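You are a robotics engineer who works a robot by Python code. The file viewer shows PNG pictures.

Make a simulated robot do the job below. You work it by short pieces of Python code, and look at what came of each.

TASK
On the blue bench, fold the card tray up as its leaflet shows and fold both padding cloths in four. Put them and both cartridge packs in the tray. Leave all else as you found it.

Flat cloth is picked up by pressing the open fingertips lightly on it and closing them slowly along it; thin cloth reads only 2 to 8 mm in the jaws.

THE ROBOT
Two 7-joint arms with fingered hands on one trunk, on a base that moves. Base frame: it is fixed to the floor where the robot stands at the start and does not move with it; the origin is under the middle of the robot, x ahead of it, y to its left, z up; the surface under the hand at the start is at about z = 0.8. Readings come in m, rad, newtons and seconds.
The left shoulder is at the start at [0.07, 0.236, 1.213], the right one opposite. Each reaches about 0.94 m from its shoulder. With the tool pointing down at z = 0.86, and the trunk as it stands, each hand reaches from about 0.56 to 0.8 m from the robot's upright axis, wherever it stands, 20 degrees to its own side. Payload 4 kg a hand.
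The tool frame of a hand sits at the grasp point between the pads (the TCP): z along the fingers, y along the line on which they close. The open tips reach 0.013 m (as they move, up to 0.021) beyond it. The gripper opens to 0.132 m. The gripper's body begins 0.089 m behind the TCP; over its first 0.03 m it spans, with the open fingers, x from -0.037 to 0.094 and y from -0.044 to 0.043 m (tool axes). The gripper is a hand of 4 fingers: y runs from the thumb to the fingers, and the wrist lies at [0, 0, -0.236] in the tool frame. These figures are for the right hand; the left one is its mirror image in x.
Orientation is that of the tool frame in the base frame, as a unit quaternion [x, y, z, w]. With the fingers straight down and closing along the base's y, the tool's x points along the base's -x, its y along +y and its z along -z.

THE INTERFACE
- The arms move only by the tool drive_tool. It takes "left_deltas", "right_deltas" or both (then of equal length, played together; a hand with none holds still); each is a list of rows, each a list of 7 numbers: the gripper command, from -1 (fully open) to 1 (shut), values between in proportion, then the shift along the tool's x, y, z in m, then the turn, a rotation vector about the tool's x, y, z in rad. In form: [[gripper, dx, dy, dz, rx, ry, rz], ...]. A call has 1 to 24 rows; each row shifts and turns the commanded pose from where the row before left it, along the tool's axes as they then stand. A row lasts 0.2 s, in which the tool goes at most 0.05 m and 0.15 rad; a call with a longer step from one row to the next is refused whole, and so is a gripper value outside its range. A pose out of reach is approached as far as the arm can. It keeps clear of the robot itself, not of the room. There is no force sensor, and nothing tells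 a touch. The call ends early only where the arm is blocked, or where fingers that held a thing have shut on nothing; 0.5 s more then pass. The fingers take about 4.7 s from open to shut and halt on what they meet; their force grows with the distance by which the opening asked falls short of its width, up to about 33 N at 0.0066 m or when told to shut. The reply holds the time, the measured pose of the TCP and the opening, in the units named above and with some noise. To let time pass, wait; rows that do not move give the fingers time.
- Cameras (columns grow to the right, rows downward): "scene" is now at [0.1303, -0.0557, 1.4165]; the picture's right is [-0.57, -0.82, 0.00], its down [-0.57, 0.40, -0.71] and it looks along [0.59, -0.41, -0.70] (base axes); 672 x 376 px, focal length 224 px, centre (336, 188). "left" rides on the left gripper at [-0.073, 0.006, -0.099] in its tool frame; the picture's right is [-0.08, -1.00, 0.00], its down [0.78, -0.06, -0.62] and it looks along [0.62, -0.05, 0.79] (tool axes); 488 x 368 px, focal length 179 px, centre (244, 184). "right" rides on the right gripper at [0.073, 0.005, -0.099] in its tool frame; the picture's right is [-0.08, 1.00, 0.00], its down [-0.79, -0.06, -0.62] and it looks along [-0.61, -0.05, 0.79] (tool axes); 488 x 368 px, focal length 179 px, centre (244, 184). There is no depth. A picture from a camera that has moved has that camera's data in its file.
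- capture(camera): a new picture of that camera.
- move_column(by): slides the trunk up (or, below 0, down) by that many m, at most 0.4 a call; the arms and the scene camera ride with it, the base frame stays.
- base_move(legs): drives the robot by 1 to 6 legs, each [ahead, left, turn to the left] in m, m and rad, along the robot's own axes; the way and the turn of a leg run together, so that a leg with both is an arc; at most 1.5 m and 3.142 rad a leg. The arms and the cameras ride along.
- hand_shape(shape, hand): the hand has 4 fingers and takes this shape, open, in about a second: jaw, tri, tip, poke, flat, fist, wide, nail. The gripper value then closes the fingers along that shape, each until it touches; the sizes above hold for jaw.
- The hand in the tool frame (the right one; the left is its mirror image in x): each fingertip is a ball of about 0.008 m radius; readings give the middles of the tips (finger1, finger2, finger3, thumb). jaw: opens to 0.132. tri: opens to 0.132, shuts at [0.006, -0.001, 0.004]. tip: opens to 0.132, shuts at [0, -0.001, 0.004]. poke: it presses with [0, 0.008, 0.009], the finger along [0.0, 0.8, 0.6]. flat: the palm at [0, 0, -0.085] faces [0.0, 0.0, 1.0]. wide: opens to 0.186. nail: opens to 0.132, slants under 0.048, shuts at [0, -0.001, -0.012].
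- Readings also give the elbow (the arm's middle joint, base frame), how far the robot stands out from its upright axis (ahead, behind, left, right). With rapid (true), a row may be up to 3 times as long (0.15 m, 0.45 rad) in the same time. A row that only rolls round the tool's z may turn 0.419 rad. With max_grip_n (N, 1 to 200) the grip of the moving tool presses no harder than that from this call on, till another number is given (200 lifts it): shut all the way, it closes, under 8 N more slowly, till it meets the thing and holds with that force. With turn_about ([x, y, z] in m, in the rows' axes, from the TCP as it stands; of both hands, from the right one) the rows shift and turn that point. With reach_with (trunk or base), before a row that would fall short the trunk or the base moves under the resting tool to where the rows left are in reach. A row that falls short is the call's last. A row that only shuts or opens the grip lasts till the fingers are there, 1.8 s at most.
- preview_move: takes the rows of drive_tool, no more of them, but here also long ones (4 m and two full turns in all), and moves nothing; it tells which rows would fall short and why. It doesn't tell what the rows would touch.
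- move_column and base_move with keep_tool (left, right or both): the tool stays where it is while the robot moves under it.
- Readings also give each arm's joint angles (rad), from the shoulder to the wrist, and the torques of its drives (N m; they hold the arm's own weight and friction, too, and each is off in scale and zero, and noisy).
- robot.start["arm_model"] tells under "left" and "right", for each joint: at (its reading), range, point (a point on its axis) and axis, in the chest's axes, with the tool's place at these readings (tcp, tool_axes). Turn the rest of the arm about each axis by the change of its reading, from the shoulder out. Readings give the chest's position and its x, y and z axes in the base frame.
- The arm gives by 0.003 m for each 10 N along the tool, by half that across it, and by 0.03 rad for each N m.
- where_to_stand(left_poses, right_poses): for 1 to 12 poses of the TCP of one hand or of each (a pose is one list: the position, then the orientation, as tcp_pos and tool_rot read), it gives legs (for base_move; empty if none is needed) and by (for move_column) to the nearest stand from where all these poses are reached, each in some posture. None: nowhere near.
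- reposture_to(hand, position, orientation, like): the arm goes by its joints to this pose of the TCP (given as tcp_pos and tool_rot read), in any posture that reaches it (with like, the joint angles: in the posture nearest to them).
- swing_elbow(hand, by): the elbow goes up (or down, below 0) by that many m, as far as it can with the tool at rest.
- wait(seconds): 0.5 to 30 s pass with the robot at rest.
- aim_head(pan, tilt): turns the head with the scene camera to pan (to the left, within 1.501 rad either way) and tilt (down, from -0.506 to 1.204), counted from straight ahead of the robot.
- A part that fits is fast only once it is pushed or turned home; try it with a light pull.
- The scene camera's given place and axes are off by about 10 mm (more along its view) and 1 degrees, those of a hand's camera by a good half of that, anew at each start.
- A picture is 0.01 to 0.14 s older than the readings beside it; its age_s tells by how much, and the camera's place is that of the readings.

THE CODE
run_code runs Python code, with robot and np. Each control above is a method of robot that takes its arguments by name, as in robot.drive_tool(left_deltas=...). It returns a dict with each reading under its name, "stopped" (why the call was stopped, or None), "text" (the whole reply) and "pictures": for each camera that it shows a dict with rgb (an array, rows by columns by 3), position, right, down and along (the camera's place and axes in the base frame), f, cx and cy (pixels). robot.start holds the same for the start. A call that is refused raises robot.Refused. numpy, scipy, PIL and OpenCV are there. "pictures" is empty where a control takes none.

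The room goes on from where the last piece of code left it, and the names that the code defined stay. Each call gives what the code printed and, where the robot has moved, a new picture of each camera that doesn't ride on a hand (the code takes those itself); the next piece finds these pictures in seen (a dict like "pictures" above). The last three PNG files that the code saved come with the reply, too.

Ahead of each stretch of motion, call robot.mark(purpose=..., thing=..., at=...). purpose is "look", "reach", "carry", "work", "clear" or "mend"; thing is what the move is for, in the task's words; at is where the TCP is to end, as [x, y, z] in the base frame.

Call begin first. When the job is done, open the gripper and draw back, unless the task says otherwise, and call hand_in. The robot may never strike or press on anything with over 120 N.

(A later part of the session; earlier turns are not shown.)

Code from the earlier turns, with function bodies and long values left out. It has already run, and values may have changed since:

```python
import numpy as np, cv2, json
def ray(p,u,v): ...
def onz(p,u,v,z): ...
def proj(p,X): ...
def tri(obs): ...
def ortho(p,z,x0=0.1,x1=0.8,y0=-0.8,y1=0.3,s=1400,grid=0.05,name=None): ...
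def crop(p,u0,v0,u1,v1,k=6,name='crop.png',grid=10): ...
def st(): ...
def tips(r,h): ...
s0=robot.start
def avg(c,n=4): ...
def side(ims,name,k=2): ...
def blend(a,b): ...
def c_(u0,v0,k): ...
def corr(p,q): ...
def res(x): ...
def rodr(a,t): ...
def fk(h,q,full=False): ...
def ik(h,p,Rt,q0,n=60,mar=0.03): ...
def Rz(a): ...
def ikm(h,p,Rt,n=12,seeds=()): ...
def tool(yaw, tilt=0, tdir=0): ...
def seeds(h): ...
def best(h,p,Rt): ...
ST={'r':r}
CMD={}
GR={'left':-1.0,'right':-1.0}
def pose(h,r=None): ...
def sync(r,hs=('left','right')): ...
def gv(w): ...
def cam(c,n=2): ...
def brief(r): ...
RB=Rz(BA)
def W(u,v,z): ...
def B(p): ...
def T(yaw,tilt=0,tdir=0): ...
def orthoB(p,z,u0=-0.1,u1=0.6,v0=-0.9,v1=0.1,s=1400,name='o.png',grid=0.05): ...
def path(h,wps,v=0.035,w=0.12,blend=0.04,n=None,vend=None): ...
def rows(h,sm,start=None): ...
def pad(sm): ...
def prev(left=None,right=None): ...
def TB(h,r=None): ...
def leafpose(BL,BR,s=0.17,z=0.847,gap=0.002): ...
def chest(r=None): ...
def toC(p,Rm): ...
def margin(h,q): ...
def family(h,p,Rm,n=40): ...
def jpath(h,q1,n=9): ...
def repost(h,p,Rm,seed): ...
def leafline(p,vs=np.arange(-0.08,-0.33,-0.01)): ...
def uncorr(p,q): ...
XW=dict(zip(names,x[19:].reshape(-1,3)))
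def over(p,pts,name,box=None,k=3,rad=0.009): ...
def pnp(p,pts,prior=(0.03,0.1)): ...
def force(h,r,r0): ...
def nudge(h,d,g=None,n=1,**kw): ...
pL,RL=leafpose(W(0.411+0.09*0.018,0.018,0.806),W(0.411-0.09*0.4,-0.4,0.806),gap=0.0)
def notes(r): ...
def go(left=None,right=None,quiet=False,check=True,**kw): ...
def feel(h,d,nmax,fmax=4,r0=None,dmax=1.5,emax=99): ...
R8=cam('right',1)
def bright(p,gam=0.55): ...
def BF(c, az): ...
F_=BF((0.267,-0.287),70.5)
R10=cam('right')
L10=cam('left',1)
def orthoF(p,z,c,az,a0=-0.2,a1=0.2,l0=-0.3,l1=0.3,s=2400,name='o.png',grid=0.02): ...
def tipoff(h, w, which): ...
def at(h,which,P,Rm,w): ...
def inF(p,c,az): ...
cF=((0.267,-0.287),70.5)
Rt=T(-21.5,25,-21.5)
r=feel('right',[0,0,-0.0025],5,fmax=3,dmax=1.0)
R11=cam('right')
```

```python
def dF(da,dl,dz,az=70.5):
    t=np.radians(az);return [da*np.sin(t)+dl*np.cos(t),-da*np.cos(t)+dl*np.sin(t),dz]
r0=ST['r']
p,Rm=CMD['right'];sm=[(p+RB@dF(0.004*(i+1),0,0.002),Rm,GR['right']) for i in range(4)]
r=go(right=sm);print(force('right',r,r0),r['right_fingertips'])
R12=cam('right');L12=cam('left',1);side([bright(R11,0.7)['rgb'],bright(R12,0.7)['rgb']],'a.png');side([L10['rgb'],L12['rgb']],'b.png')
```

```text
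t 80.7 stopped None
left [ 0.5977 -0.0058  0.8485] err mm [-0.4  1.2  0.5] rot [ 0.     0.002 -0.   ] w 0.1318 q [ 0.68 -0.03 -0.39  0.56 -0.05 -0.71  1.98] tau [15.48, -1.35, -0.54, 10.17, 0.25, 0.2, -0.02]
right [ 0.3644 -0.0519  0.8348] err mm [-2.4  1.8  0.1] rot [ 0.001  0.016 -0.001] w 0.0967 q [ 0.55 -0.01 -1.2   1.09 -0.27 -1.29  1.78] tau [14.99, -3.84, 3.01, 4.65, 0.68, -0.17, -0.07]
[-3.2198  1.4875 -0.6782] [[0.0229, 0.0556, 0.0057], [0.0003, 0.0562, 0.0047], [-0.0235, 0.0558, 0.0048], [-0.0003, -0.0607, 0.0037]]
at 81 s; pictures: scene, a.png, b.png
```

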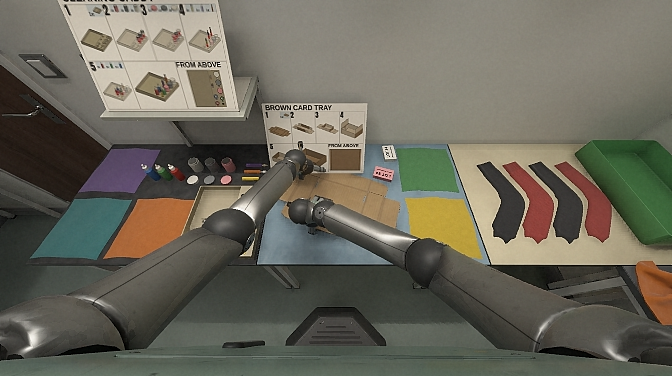

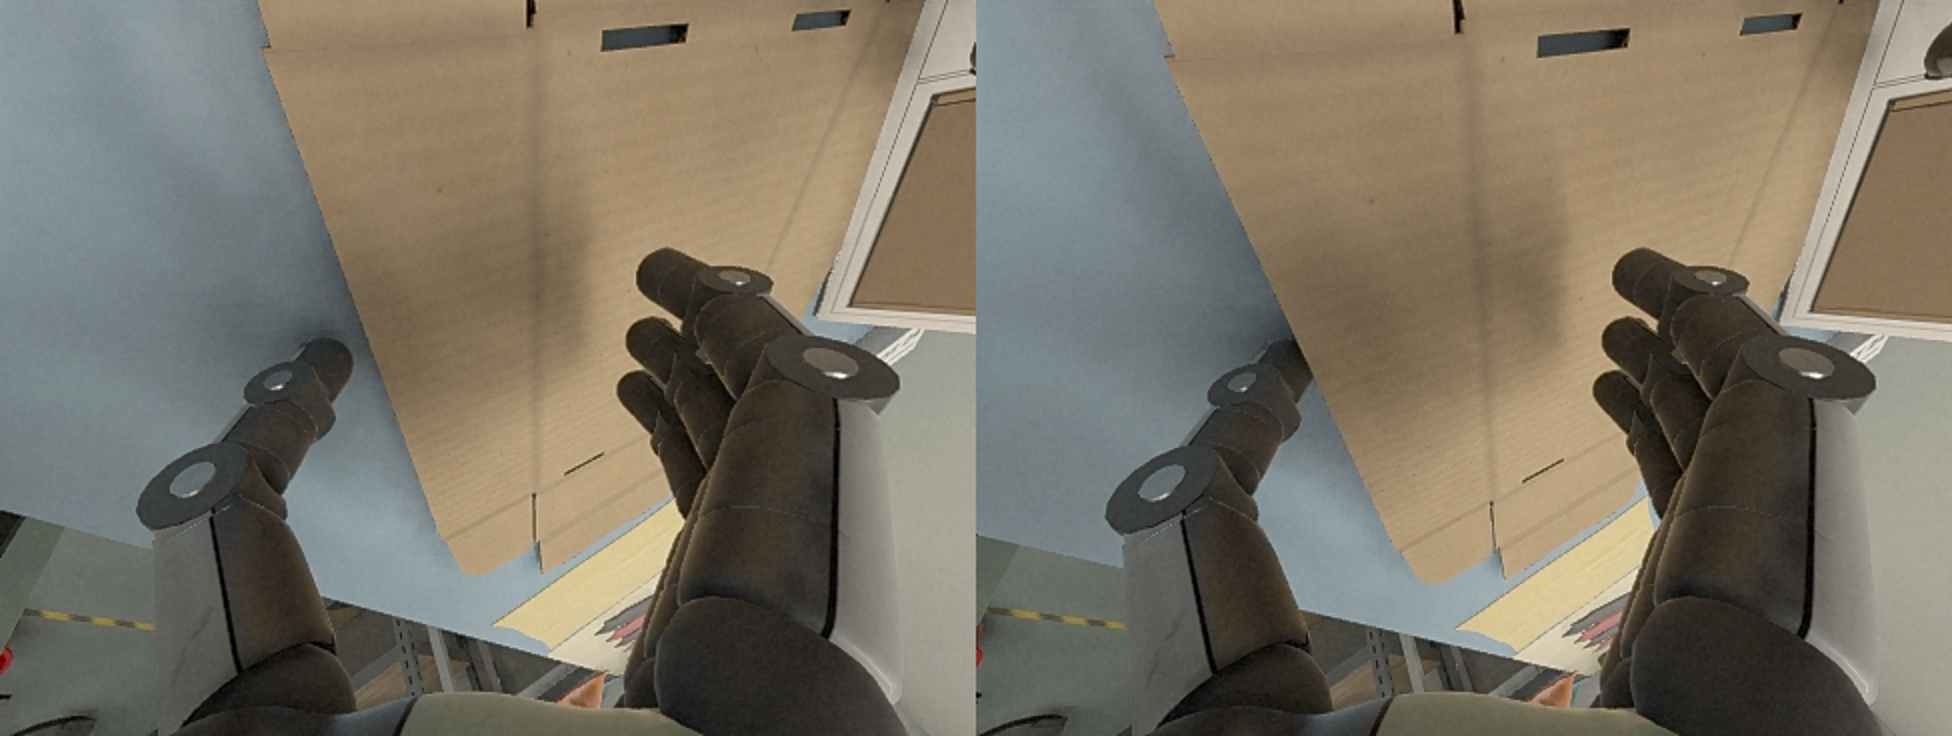

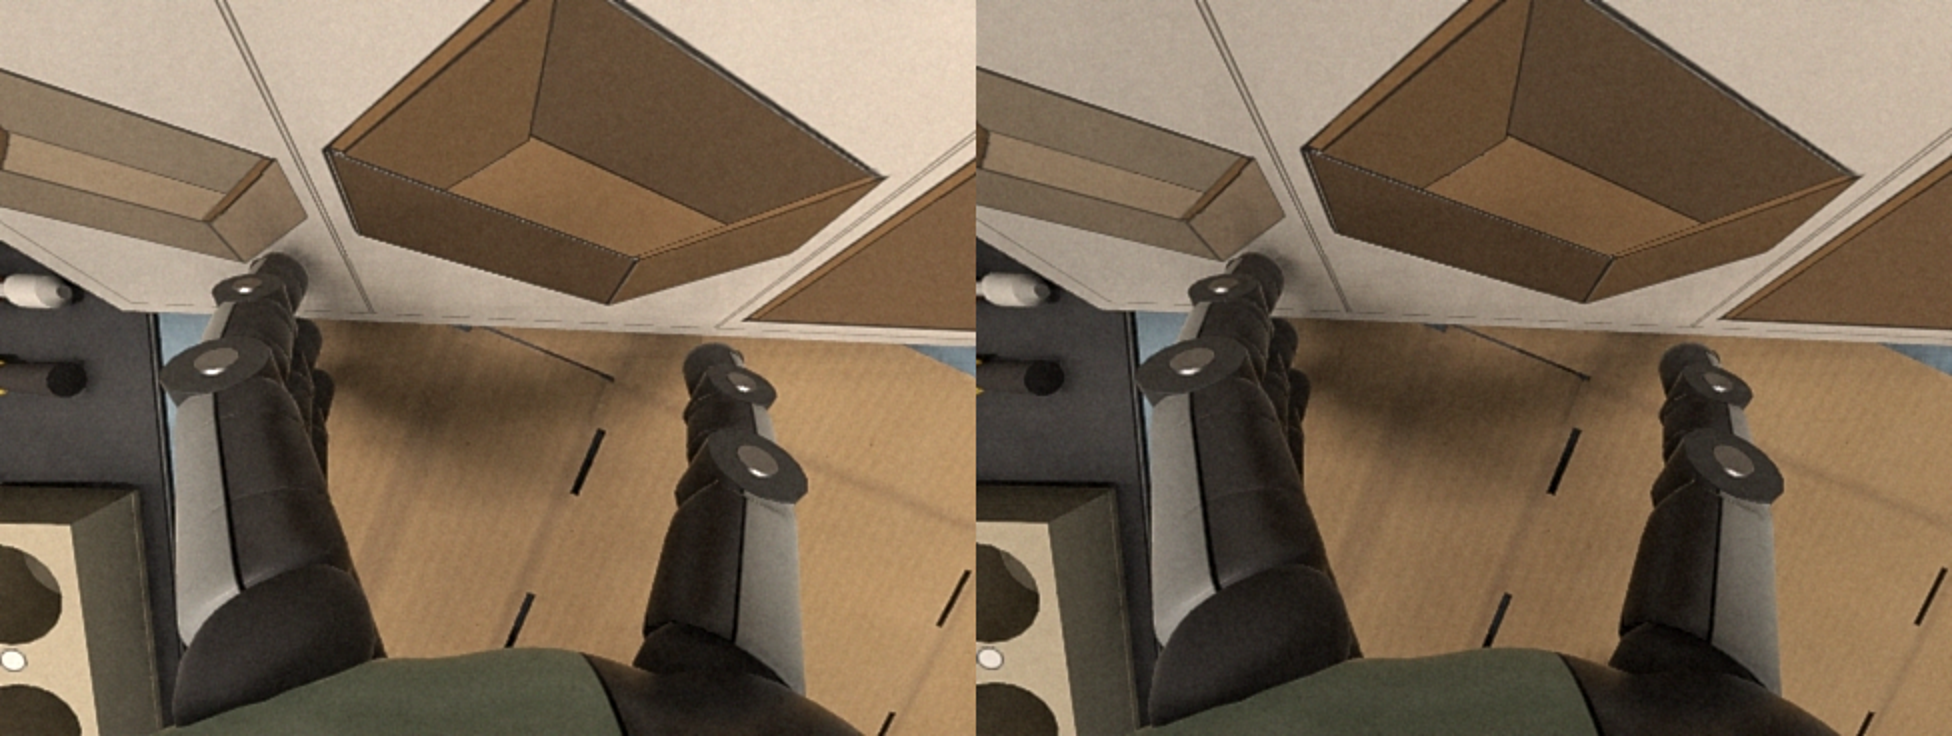

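```python
def lerp(a,b,t): return np.array(a)*(1-t)+np.array(b)*t
sm=[]
th0=inF(tips(ST['r'],'right')[3],*cF);print(th0)
for t in np.linspace(0,1,11)[1:]:
    w=0.095-0.045*t;Rm=T(-21.5,25*(1-t),-21.5)
    sm.append(at('right','thumb',F_(th0[0]+(-0.1365-th0[0])*t,0.02,0.8095+0.002*np.sin(np.pi*t)),Rm,w))
r=go(right=sm,max_grip_n=14)
print([inF(t,*cF) for t in tips(r,'right')])
R13=cam('right');over(bright(R13,0.7),tips(r,'right'),'a.png')
```

```text
[-0.1589  0.0201  0.8066]
t 87.2 stopped None
left [ 0.597  -0.0061  0.8488] err mm [-1.1  0.9  0.8] rot [0. 0. 0.] w 0.1318 q [ 0.69 -0.03 -0.39  0.56 -0.05 -0.71  1.98] tau [15.7, -1.25, -0.51, 10.12, 0.26, 0.17, -0.05]
right [ 0.3632 -0.051   0.8139] err mm [-3.9  2.2  0.4] rot [-0.009 -0.012  0.003] w 0.0733 q [ 0.58 -0.18 -0.66  0.71 -0.6  -1.21  1.59] tau [18.19, -4.48, 1.47, 6.2, 1.1, 0.98, -0.08]
[array([-0.0608,  0.0412,  0.8091]), array([-0.0645,  0.0175,  0.8095]), array([-0.0655, -0.0053,  0.8085]), array([-0.1533,  0.0206,  0.8092])]
at 87 s; pictures: scene, a.png
```

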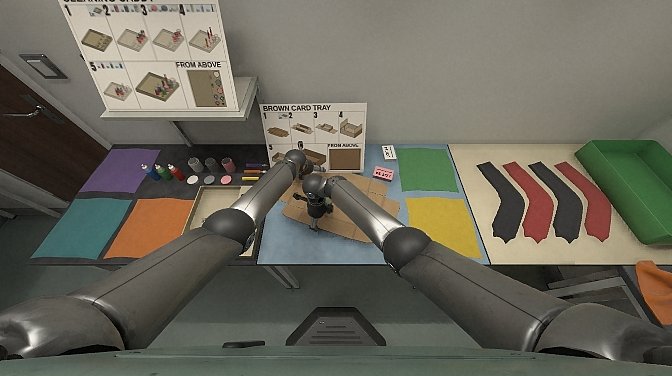

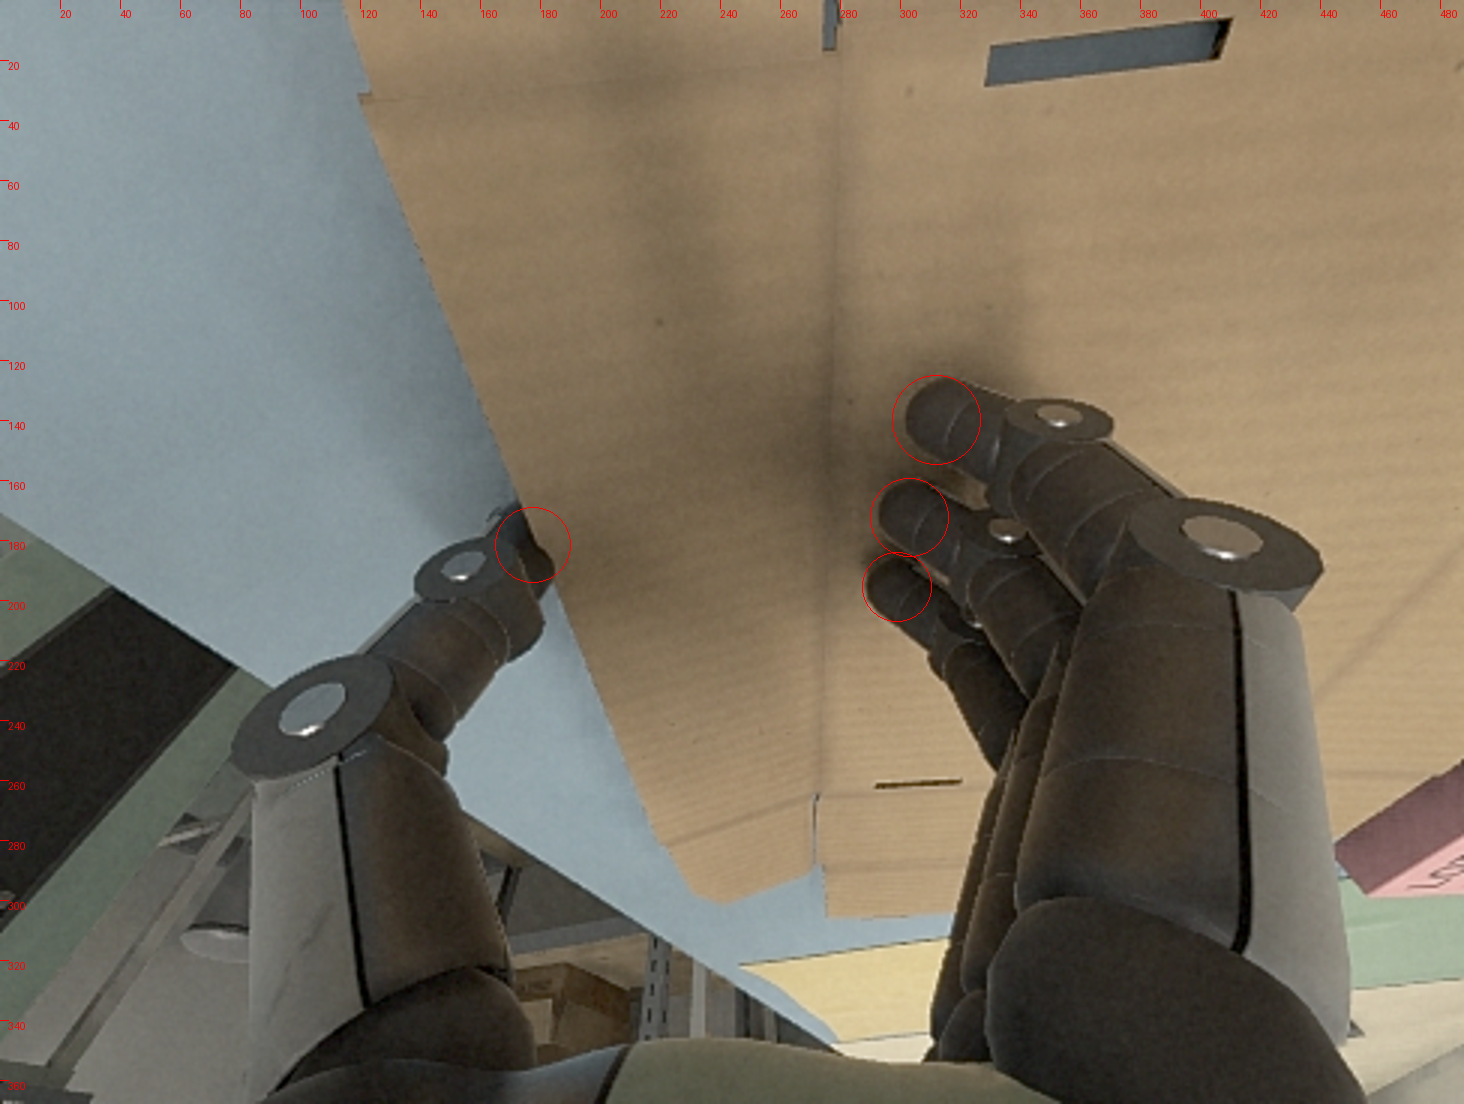

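```python
robot.mark(purpose='work',thing='card tray (hold the floor down)',at=list(map(float,F_(0.0,0.15,0.82))))
RLh=rodr(RB@np.array([np.cos(np.radians(-15)),np.sin(np.radians(-15)),0]),np.radians(4))@T(78,18,-12)
pp=at('left','thumb',F_(0.005,0.075,0.818),RLh,0.132)
print([np.round(inF(pp[0]+RLh@np.array(t),*cF),3) for t in s0['left_fingertips']])
r=go(left=path('left',[(pp[0]+[0.02,0,0.02],RLh,-1),pp],n=7))
r=feel('left',[0,0,-0.003],6,fmax=6,dmax=2.5)
print([inF(t,*cF) for t in tips(r,'left')])
L14=cam('left');over(bright(L14,0.8),list(tips(r,'left'))+list(tips(r,'right')),'a.png')
```

```text
[array([0.008, 0.226, 0.834]), array([-0.014,  0.223,  0.828]), array([-0.035,  0.221,  0.821]), array([0.005, 0.075, 0.818])]
t 89.6 stopped None
left [0.5128 0.0157 0.8271] err mm [-1.3  1.   0.1] rot [-0.005 -0.002 -0.003] w 0.1318 q [ 0.49  0.05 -0.38  0.89 -0.21 -1.02  1.89] tau [13.81, -0.82, -0.05, 9.98, 0.27, 0.14, -0.03]
right [ 0.3626 -0.0507  0.8143] err mm [-4.5  2.5  0.8] rot [-0.008 -0.007  0.003] w 0.0689 q [ 0.58 -0.19 -0.65  0.7  -0.6  -1.21  1.59] tau [18.78, -3.16, 2.01, 6.54, 1.41, 0.77, 0.04]
[ 0.3111 -0.1443  0.824 ] err [-1.1  1.   1.2] F [-0.1  0.7  1.3] tips [[0.0, 0.0, 0.0], [0.0, 0.0, 0.0], [0.0, 0.0, 0.0], [0.0, 0.0, 0.0]] None
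[ 0.3111 -0.1443  0.821 ] err [-0.3  0.6  3.4] F [-0.   1.2  4.1] tips [[0.0, 0.0, 0.0], [0.0, 0.0, 0.0], [0.0, 0.0, 0.0], [0.0, 0.0, 0.0]] None
[ 0.3111 -0.1443  0.818 ] err [-0.1  1.1  5.8] F [-0.6  0.9  7.8] tips [[0.0, 0.0, 0.0], [0.0, 0.0, 0.0], [0.7, 0.7, -0.2], [-0.4, -1.1, -0.3]] None
[array([0.0082, 0.2264, 0.8308]), array([-0.0138,  0.2235,  0.8233]), array([-0.0363,  0.2222,  0.8162]), array([0.0044, 0.0745, 0.8163])]
at 91 s; pictures: scene, a.png
```

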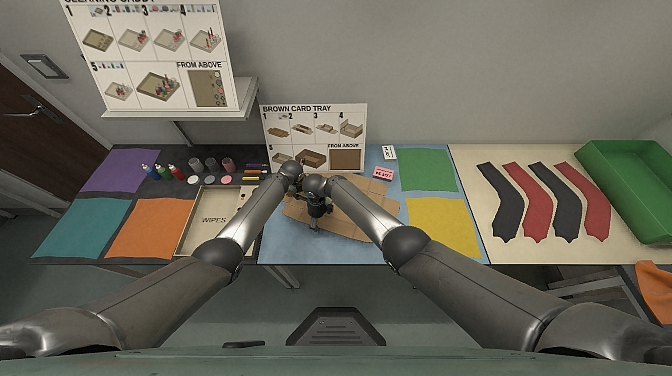

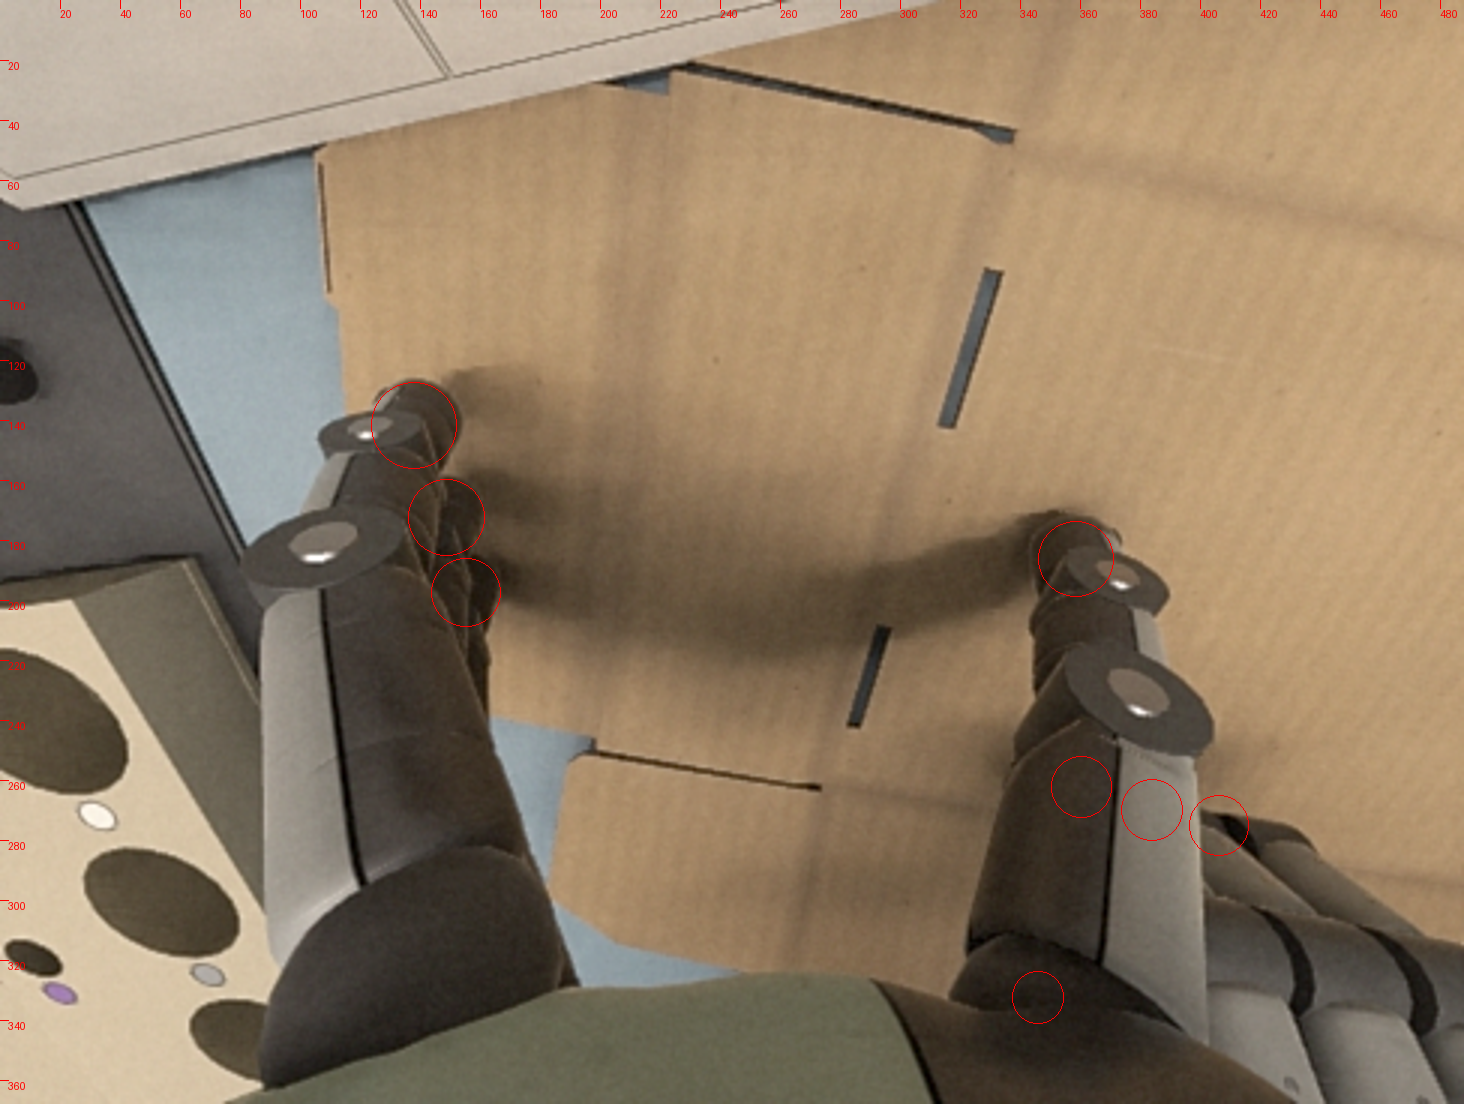

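```python
R14=cam('right',1)
ac=inF(onz(R13,828/3,520/3,0.801),*cF);print('crease',ac)
th0=inF(tips(ST['r'],'right')[3],*cF);print(th0)
ac=ac[0]
def ball(th,s): 
    t=np.radians(th);return s*np.array([-np.cos(t),np.sin(t)])+0.009*np.array([-np.sin(t),-np.cos(t)])
way=[((th0[0]-ac+0.002,0.016),0.018,0.068,2),((-0.057,0.029),0.008,0.062,6),(ball(58,0.052),-0.005,0.054,10),(ball(90,0.046),-0.018,0.045,10),(ball(115,0.046),-0.025,0.04,10),(ball(135,0.046),-0.025,0.04,10)]
def wp(b,l,w,tilt): return at('right','thumb',F_(ac+b[0],l-0.035*(b[0]*0)*0,0.801+b[1]),T(-21.5,tilt,-21.5),w)
robot.mark(purpose='work',thing='card tray near long wall (fold up)',at=list(map(float,wp(*way[-1])[0])))
r=go(right=path('right',[wp(*x_) for x_ in way],v=0.012,blend=0.01))
print([inF(t,*cF) for t in tips(r,'right')],r['right_fingertips'])
R15=cam('right',1);L15=cam('left',1);side([bright(L15,0.8)['rgb'],bright(R15,0.7)['rgb']],'a.png')
```

```text
crease [-0.0819  0.0129  0.801 ]
[-0.1529  0.0203  0.8107]
t 96.7 stopped None
left [0.5156 0.0129 0.8243] err mm [ 1.5 -1.8  6.3] rot [-0.017 -0.001 -0.005] w 0.1318 q [ 0.5   0.04 -0.37  0.86 -0.21 -1.    1.89] tau [8.69, 2.81, -0.32, 5.73, 0.31, -0.42, -0.07]
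right [ 0.408  -0.1268  0.8484] err mm [-2.8  1.7 -0.6] rot [-0.002  0.008 -0.001] w 0.0439 q [ 0.58 -0.04 -0.68  0.92 -0.61 -1.26  1.6 ] tau [17.58, -2.1, 2.42, 6.34, 0.27, -0.41, -0.17]
[array([-0.0025, -0.0032,  0.8471]), array([-0.0034, -0.0272,  0.8474]), array([-0.0041, -0.0497,  0.8485]), array([-0.0619, -0.0254,  0.8405])] [[0.0237, 0.0268, 0.0057], [-0.0003, 0.0268, 0.0056], [-0.0228, 0.027, 0.0046], [-0.0006, -0.0321, 0.0025]]
at 97 s; pictures: scene, a.png
```

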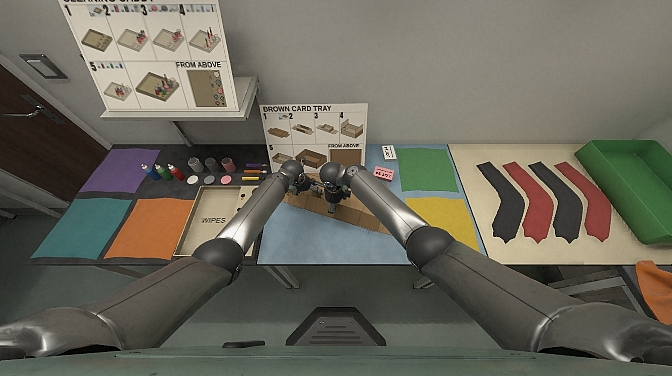

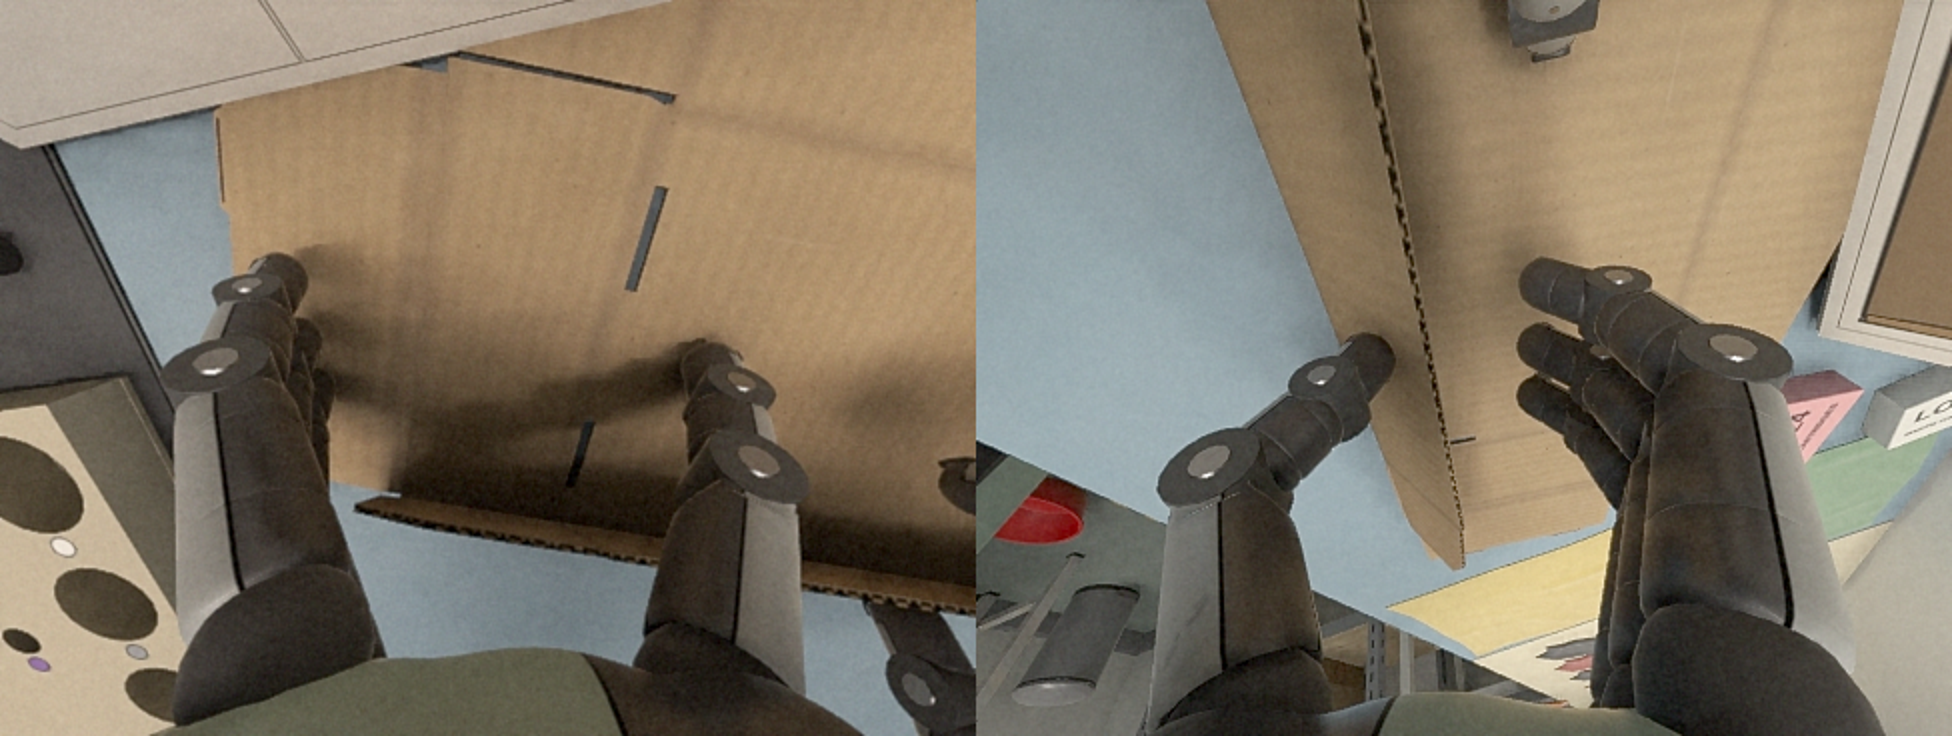

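```python
r=go(right=path('right',[(F_(ac-0.004,-0.02,0.843),T(-21.5,6,-21.5),gv(0.05))],v=0.012))
R16=cam('right',1);L16=cam('left',1);side([bright(R15,0.7)['rgb'],bright(R16,0.7)['rgb']],'a.png');side([bright(L16,0.8)['rgb']],'b.png')
```

```text
t 101.7 stopped None
left [0.516  0.0145 0.8239] err mm [ 1.9 -0.2  5.9] rot [-0.019 -0.001 -0.005] w 0.1318 q [ 0.5   0.04 -0.36  0.86 -0.22 -0.99  1.89] tau [8.41, 0.52, -0.91, 6.0, -0.07, -0.33, -0.1]
right [ 0.3612 -0.095   0.8419] err mm [-1.3  0.  -1.1] rot [-0.007  0.003  0.002] w 0.0491 q [ 0.48 -0.05 -0.65  1.03 -0.69 -1.34  1.67] tau [15.88, -6.29, 1.52, 7.39, -0.05, 0.03, -0.13]
at 102 s; pictures: scene, a.png, b.png
```

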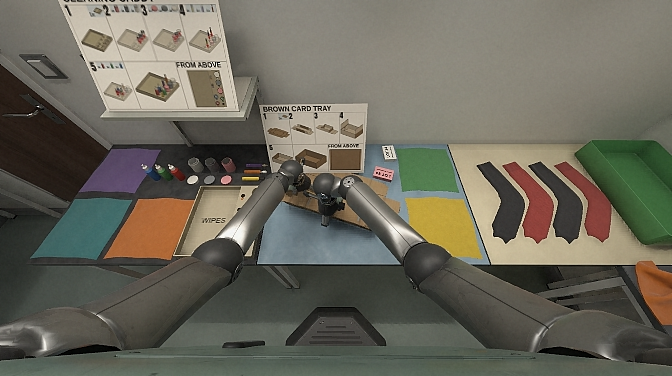

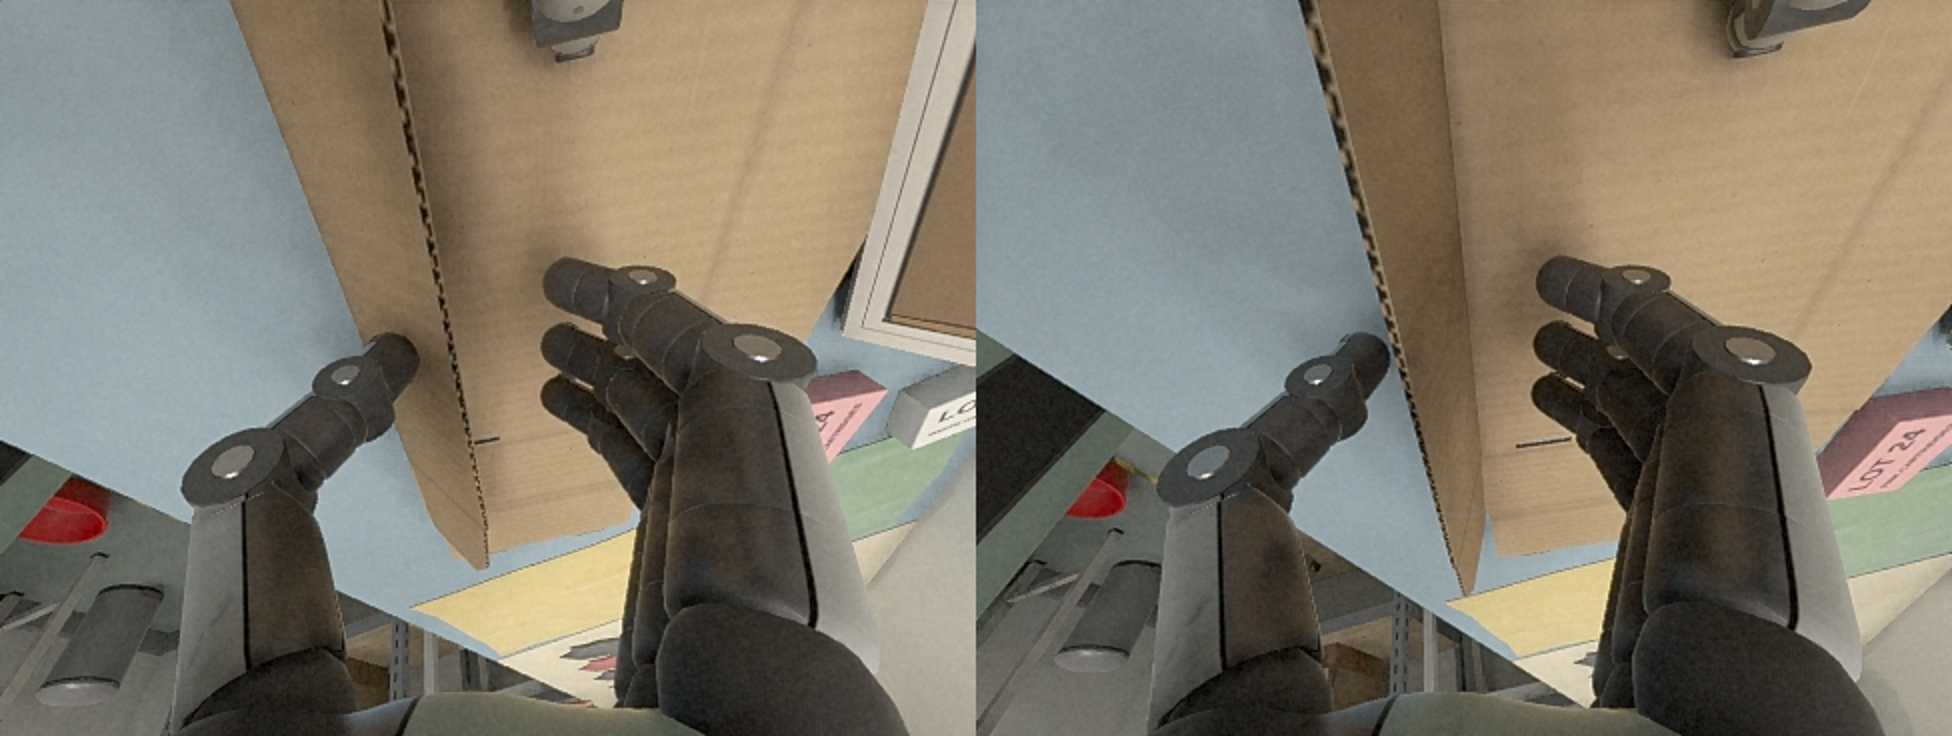

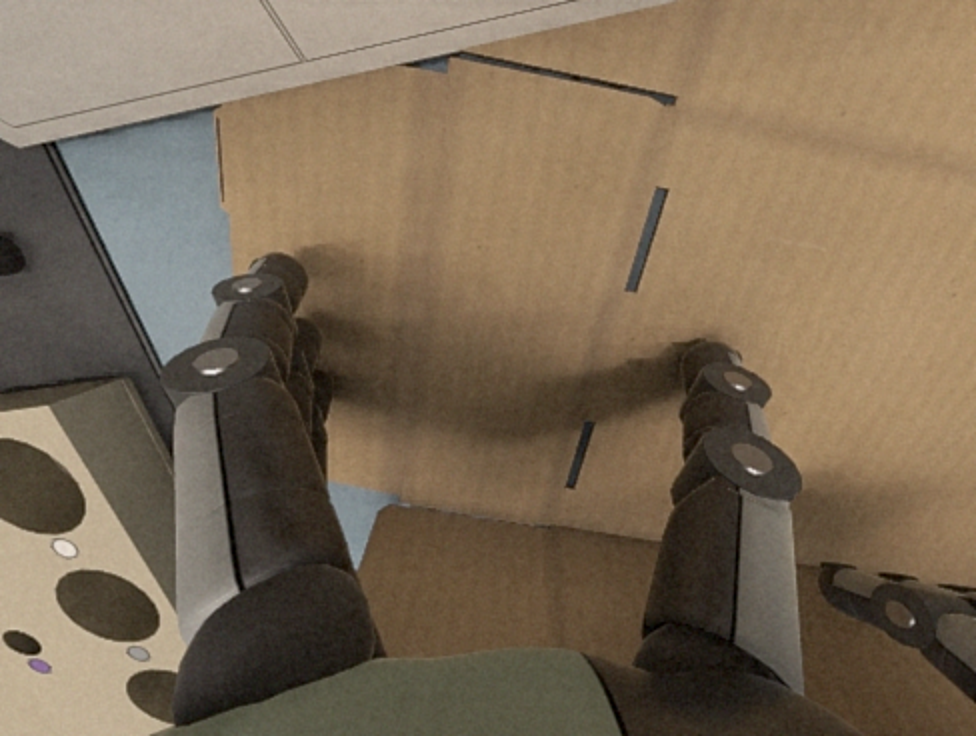

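```python
def flapang(p,c0,c1,top,H=0.068,z=0.801,k=2,off=0):
    A=onz(p,(c0[0]-off)/k,c0[1]/k,z);Bp=onz(p,(c1[0]-off)/k,c1[1]/k,z);e=(Bp-A)/np.linalg.norm(Bp-A);n=np.cross([0,0,1],e)
    out=[]
    for t in top:
        o,d=ray(p,(t[0]-off)/k,t[1]/k);o2=np.array([(o-A)@n,o[2]-z]);d2=np.array([d@n,d[2]])
        s=np.roots([d2@d2,2*o2@d2,o2@o2-H*H]).real.min();q=o2+s*d2;out.append(np.degrees(np.arctan2(q[1],q[0])))
    return B(A),B(Bp),np.round(out,1)
print(flapang(R15,(232,0),(420,490),[(388,10),(440,270),(480,500)],H=0.069))
print(flapang(R16,(1437,0),(1482,480),[(1309,10),(1380,280),(1445,530)],off=976,H=0.069))
print(TB('right'))
```

```text
(array([ 0.2175, -0.1923,  0.801 ]), array([ 0.1318, -0.4092,  0.801 ]), array([53.2, 52.7, 54.2]))
(array([ 0.217, -0.194,  0.801]), array([ 0.1331, -0.4027,  0.801 ]), array([107.9, 107.6, 106.9]))
[[ 0.2165 -0.2683  0.8398]
 [ 0.2082 -0.2887  0.8403]
 [ 0.1999 -0.3109  0.8407]
 [ 0.1457 -0.2652  0.8346]]
at 102 s; pictures: none, as the robot has not moved
```

```python
way=[(ball(80,0.046),-0.022,0.045,8),(ball(115,0.048),-0.025,0.04,10),(ball(140,0.05),-0.025,0.04,10),(ball(159,0.052),-0.025,0.04,12)]
r=go(right=path('right',[wp(*x_) for x_ in way],v=0.014,blend=0.01))
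R17=cam('right',1)
r=go(right=path('right',[wp(ball(125,0.05),-0.025,0.04,10),(F_(ac,-0.02,0.843),T(-21.5,6,-21.5),gv(0.045))],v=0.016,blend=0.01))
R18=cam('right',1);side([bright(R17,0.7)['rgb'],bright(R18,0.7)['rgb']],'a.png')
```

```text
t 106.9 stopped None
left [0.5151 0.0144 0.824 ] err mm [ 1.  -0.3  6. ] rot [-0.016 -0.004 -0.003] w 0.1318 q [ 0.51  0.04 -0.37  0.85 -0.21 -0.98  1.88] tau [8.85, 0.22, -0.55, 6.44, -0.14, -0.51, -0.15]
right [ 0.423  -0.1352  0.8438] err mm [-4.3  2.3  5.7] rot [0.005 0.027 0.002] w 0.0468 q [ 0.63 -0.05 -0.7   0.81 -0.58 -1.19  1.56] tau [17.3, 1.97, 2.03, 2.97, 1.86, 0.51, 0.04]
t 109.1 stopped None
left [0.5161 0.0145 0.8238] err mm [ 2.  -0.2  5.8] rot [-0.017 -0.001 -0.005] w 0.1316 q [ 0.5   0.04 -0.36  0.86 -0.22 -0.99  1.89] tau [8.34, 0.39, -0.95, 6.14, -0.11, -0.33, -0.09]
right [ 0.3644 -0.0962  0.8419] err mm [-1.6  0.7 -1.1] rot [-0.005  0.006 -0.001] w 0.0434 q [ 0.48 -0.06 -0.64  1.01 -0.69 -1.33  1.67] tau [16.03, -5.49, 1.63, 8.01, -0.2, -0.03, -0.06]
at 109 s; pictures: scene, a.png
```

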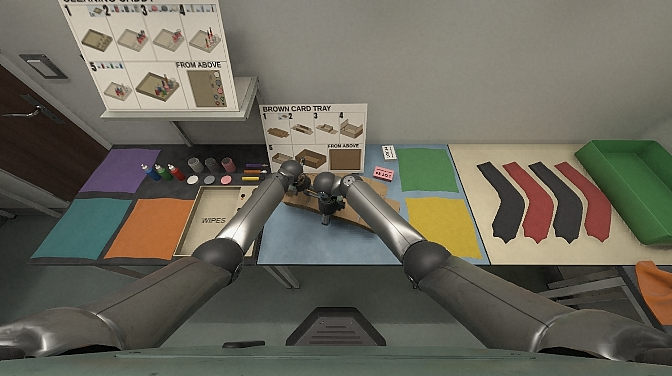

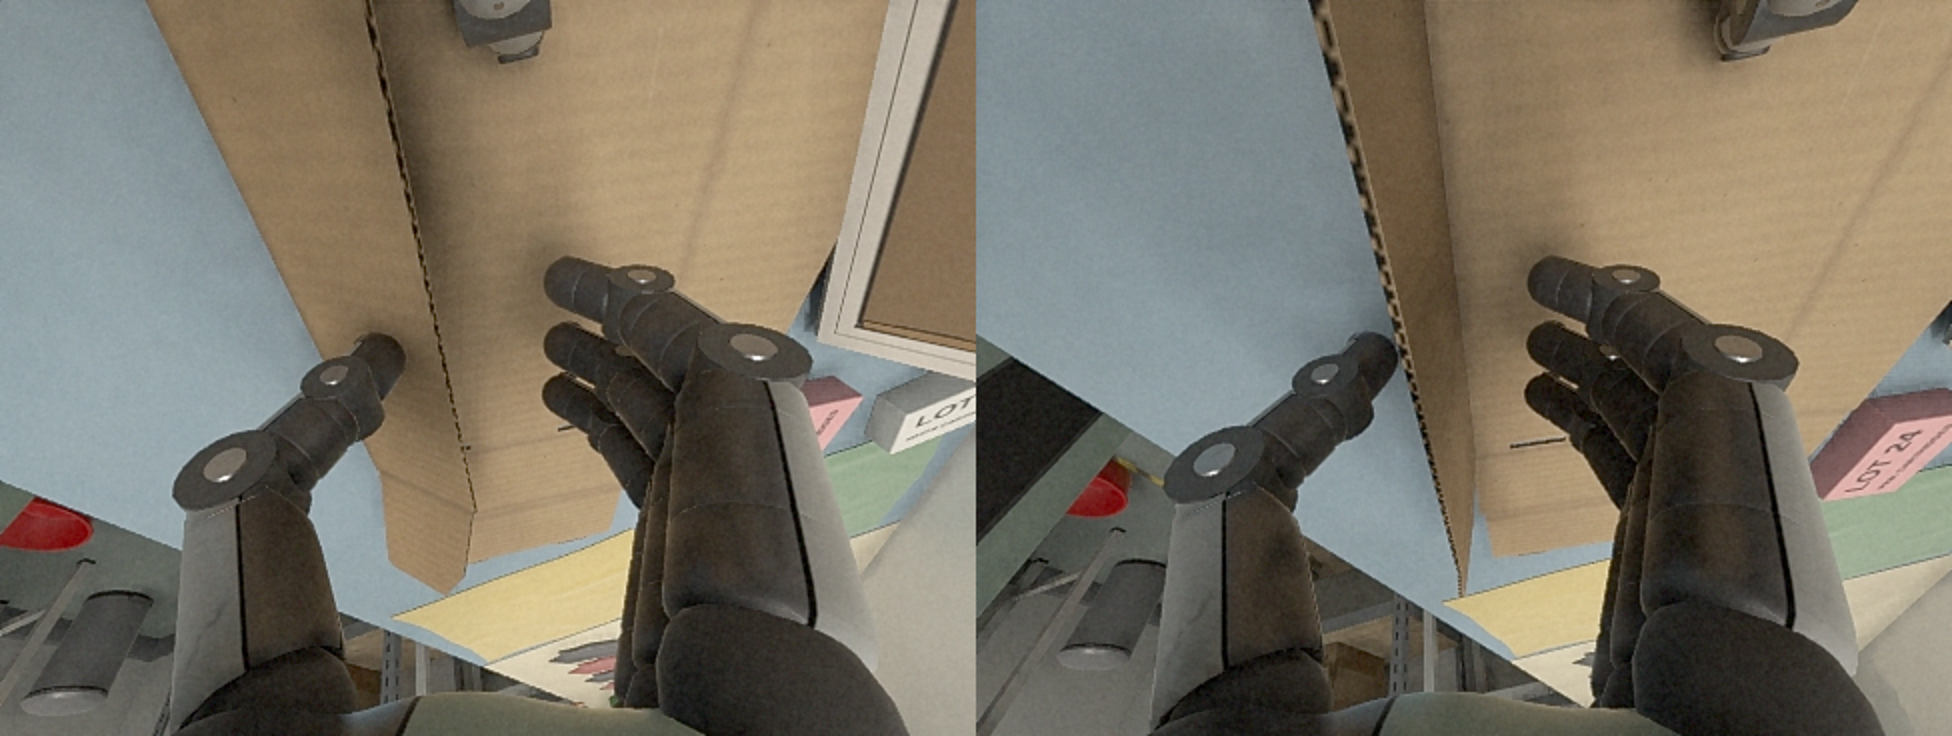

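```python
print(flapang(R17,(146,0),(375,465),[(370,10),(420,270),(468,480)],H=0.069))
print(flapang(R18,(1424,0),(1474,480),[(1320,10),(1385,280),(1445,530)],off=976,H=0.069))
crop(bright(R17,0.7),150,190,330,320,k=8,name='a.png');crop(bright(R18,0.7),180,190,330,320,k=8,name='b.png');
```

```text
(array([ 0.2171, -0.1911,  0.801 ]), array([ 0.147 , -0.3707,  0.801 ]), array([36.7, 38.8, 38.7]))
(array([ 0.2175, -0.1937,  0.801 ]), array([ 0.1317, -0.401 ,  0.801 ]), array([103.2, 103. , 102.5]))
at 109 s; pictures: a.png, b.png
```

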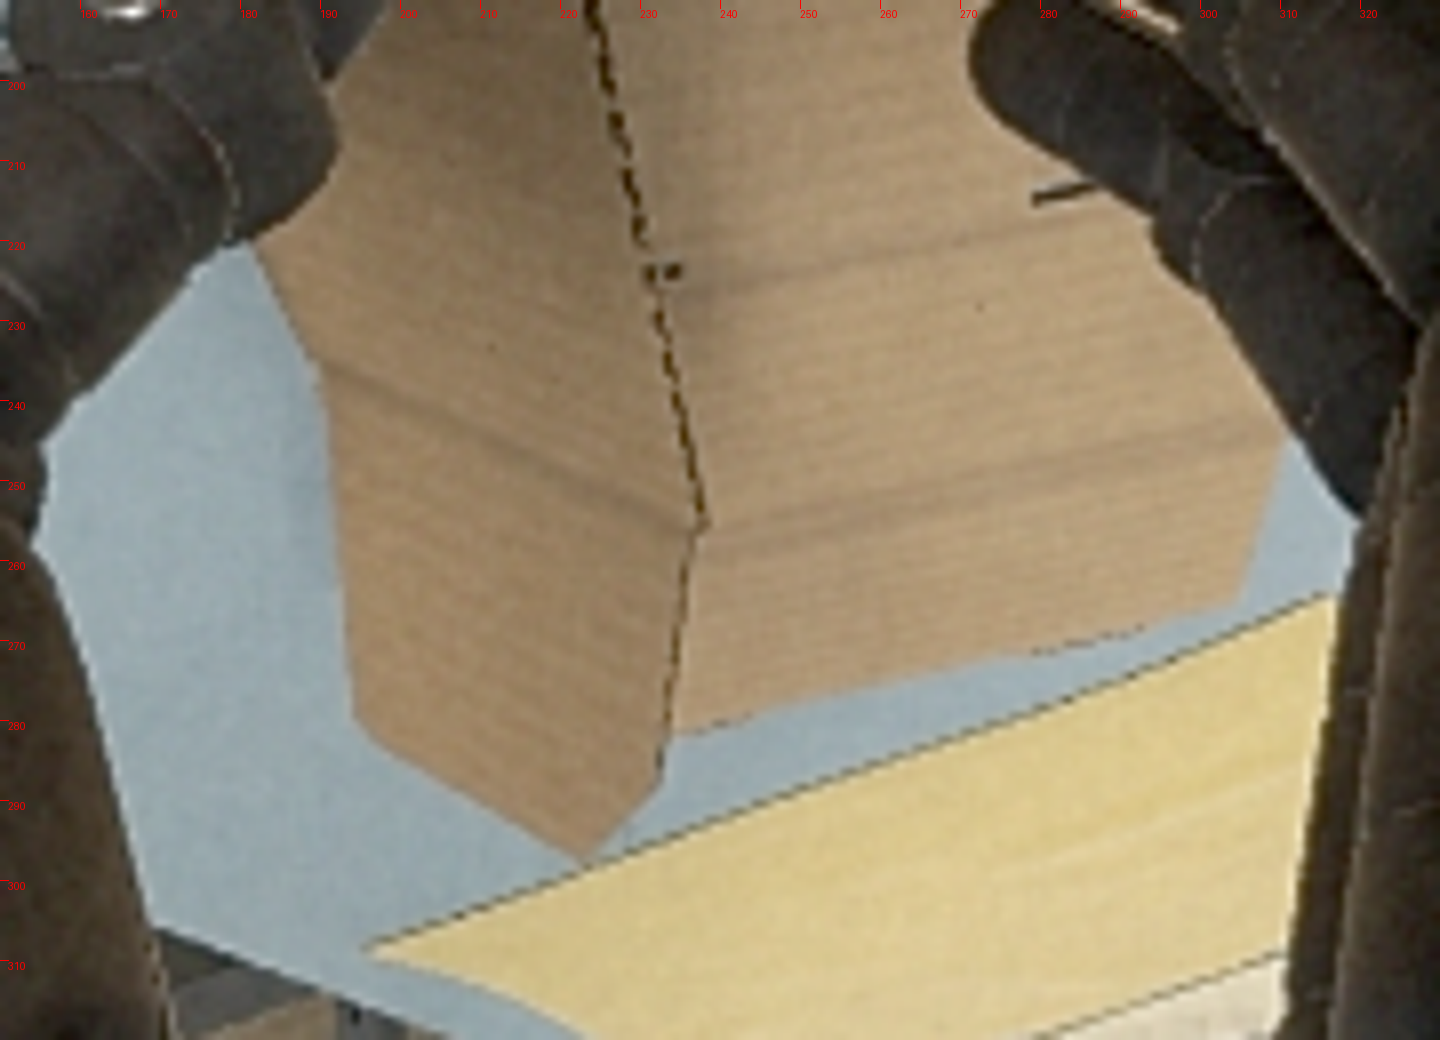

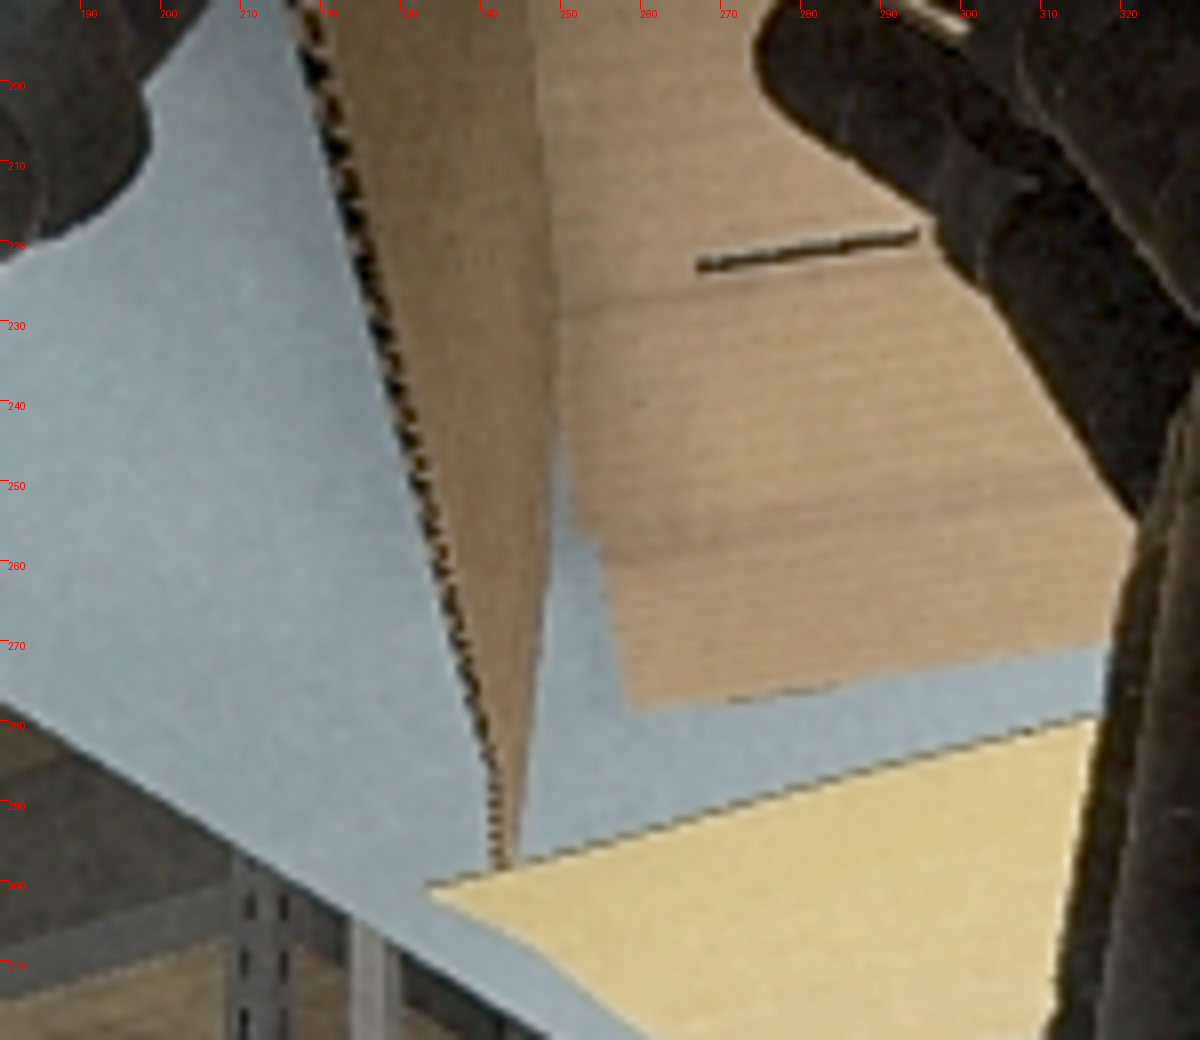

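```python
print('leaf',B(onz(L16,20/2,148/2,0.811)),B(onz(L16,672/2,0,0.811)))
pLs=np.array([0.5981,-0.007,0.848])
robot.mark(purpose='reach',thing='card tray near long wall',at=list(map(float,F_(ac-0.006,0.02,0.83))))
pl,Rl=CMD['left']
sl=path('left',[(pl+[0.005,0,0.03],Rl,-1),(pLs+RB@[-0.02,0,0.005],RL,-1),(pLs,RL,-1)],n=10,blend=0.02)
Rp=T(-21.5,11,-21.5)
sr=path('right',[(F_(ac-0.0065,0.02,0.830),Rp,gv(0.02))],n=7)
sr=[sr[0]]*0+sr
sr+=[(sr[-1][0],Rp,gv(0.013)),(sr[-1][0],Rp,gv(0.006)),(sr[-1][0],Rp,1.0),(sr[-1][0],Rp,1.0),(sr[-1][0],Rp,1.0)]
r=go(sl,sr,max_grip_n=16)
print(r['right_fingertips'])
R19=cam('right',1);L19=cam('left',1);side([bright(L19,0.8)['rgb'],bright(R19,0.7)['rgb']],'a.png')
```

```text
leaf [0.4087 0.0089 0.811 ] [ 0.4099 -0.205   0.811 ]
t 112.8 stopped None
left [ 0.5972 -0.0051  0.8493] err mm [-0.9  1.9  1.3] rot [ 0.002 -0.005 -0.004] w 0.1321 q [ 0.67 -0.03 -0.39  0.59 -0.04 -0.72  1.98] tau [16.24, -1.87, -0.66, 9.67, 0.24, 0.29, -0.05]
right [ 0.3786 -0.0587  0.8279] err mm [-1.   0.1 -2.1] rot [-0.006  0.009 -0.002] w 0.0021 q [ 0.55 -0.11 -0.85  0.89 -0.51 -1.24  1.68] tau [15.24, -6.89, 2.09, 6.89, -0.07, -0.07, -0.08]
[[0.0233, 0.0085, 0.0033], [0.0003, 0.0083, 0.0054], [-0.023, 0.0089, 0.005], [0.0002, -0.0071, 0.0019]]
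at 113 s; pictures: scene, a.png
```

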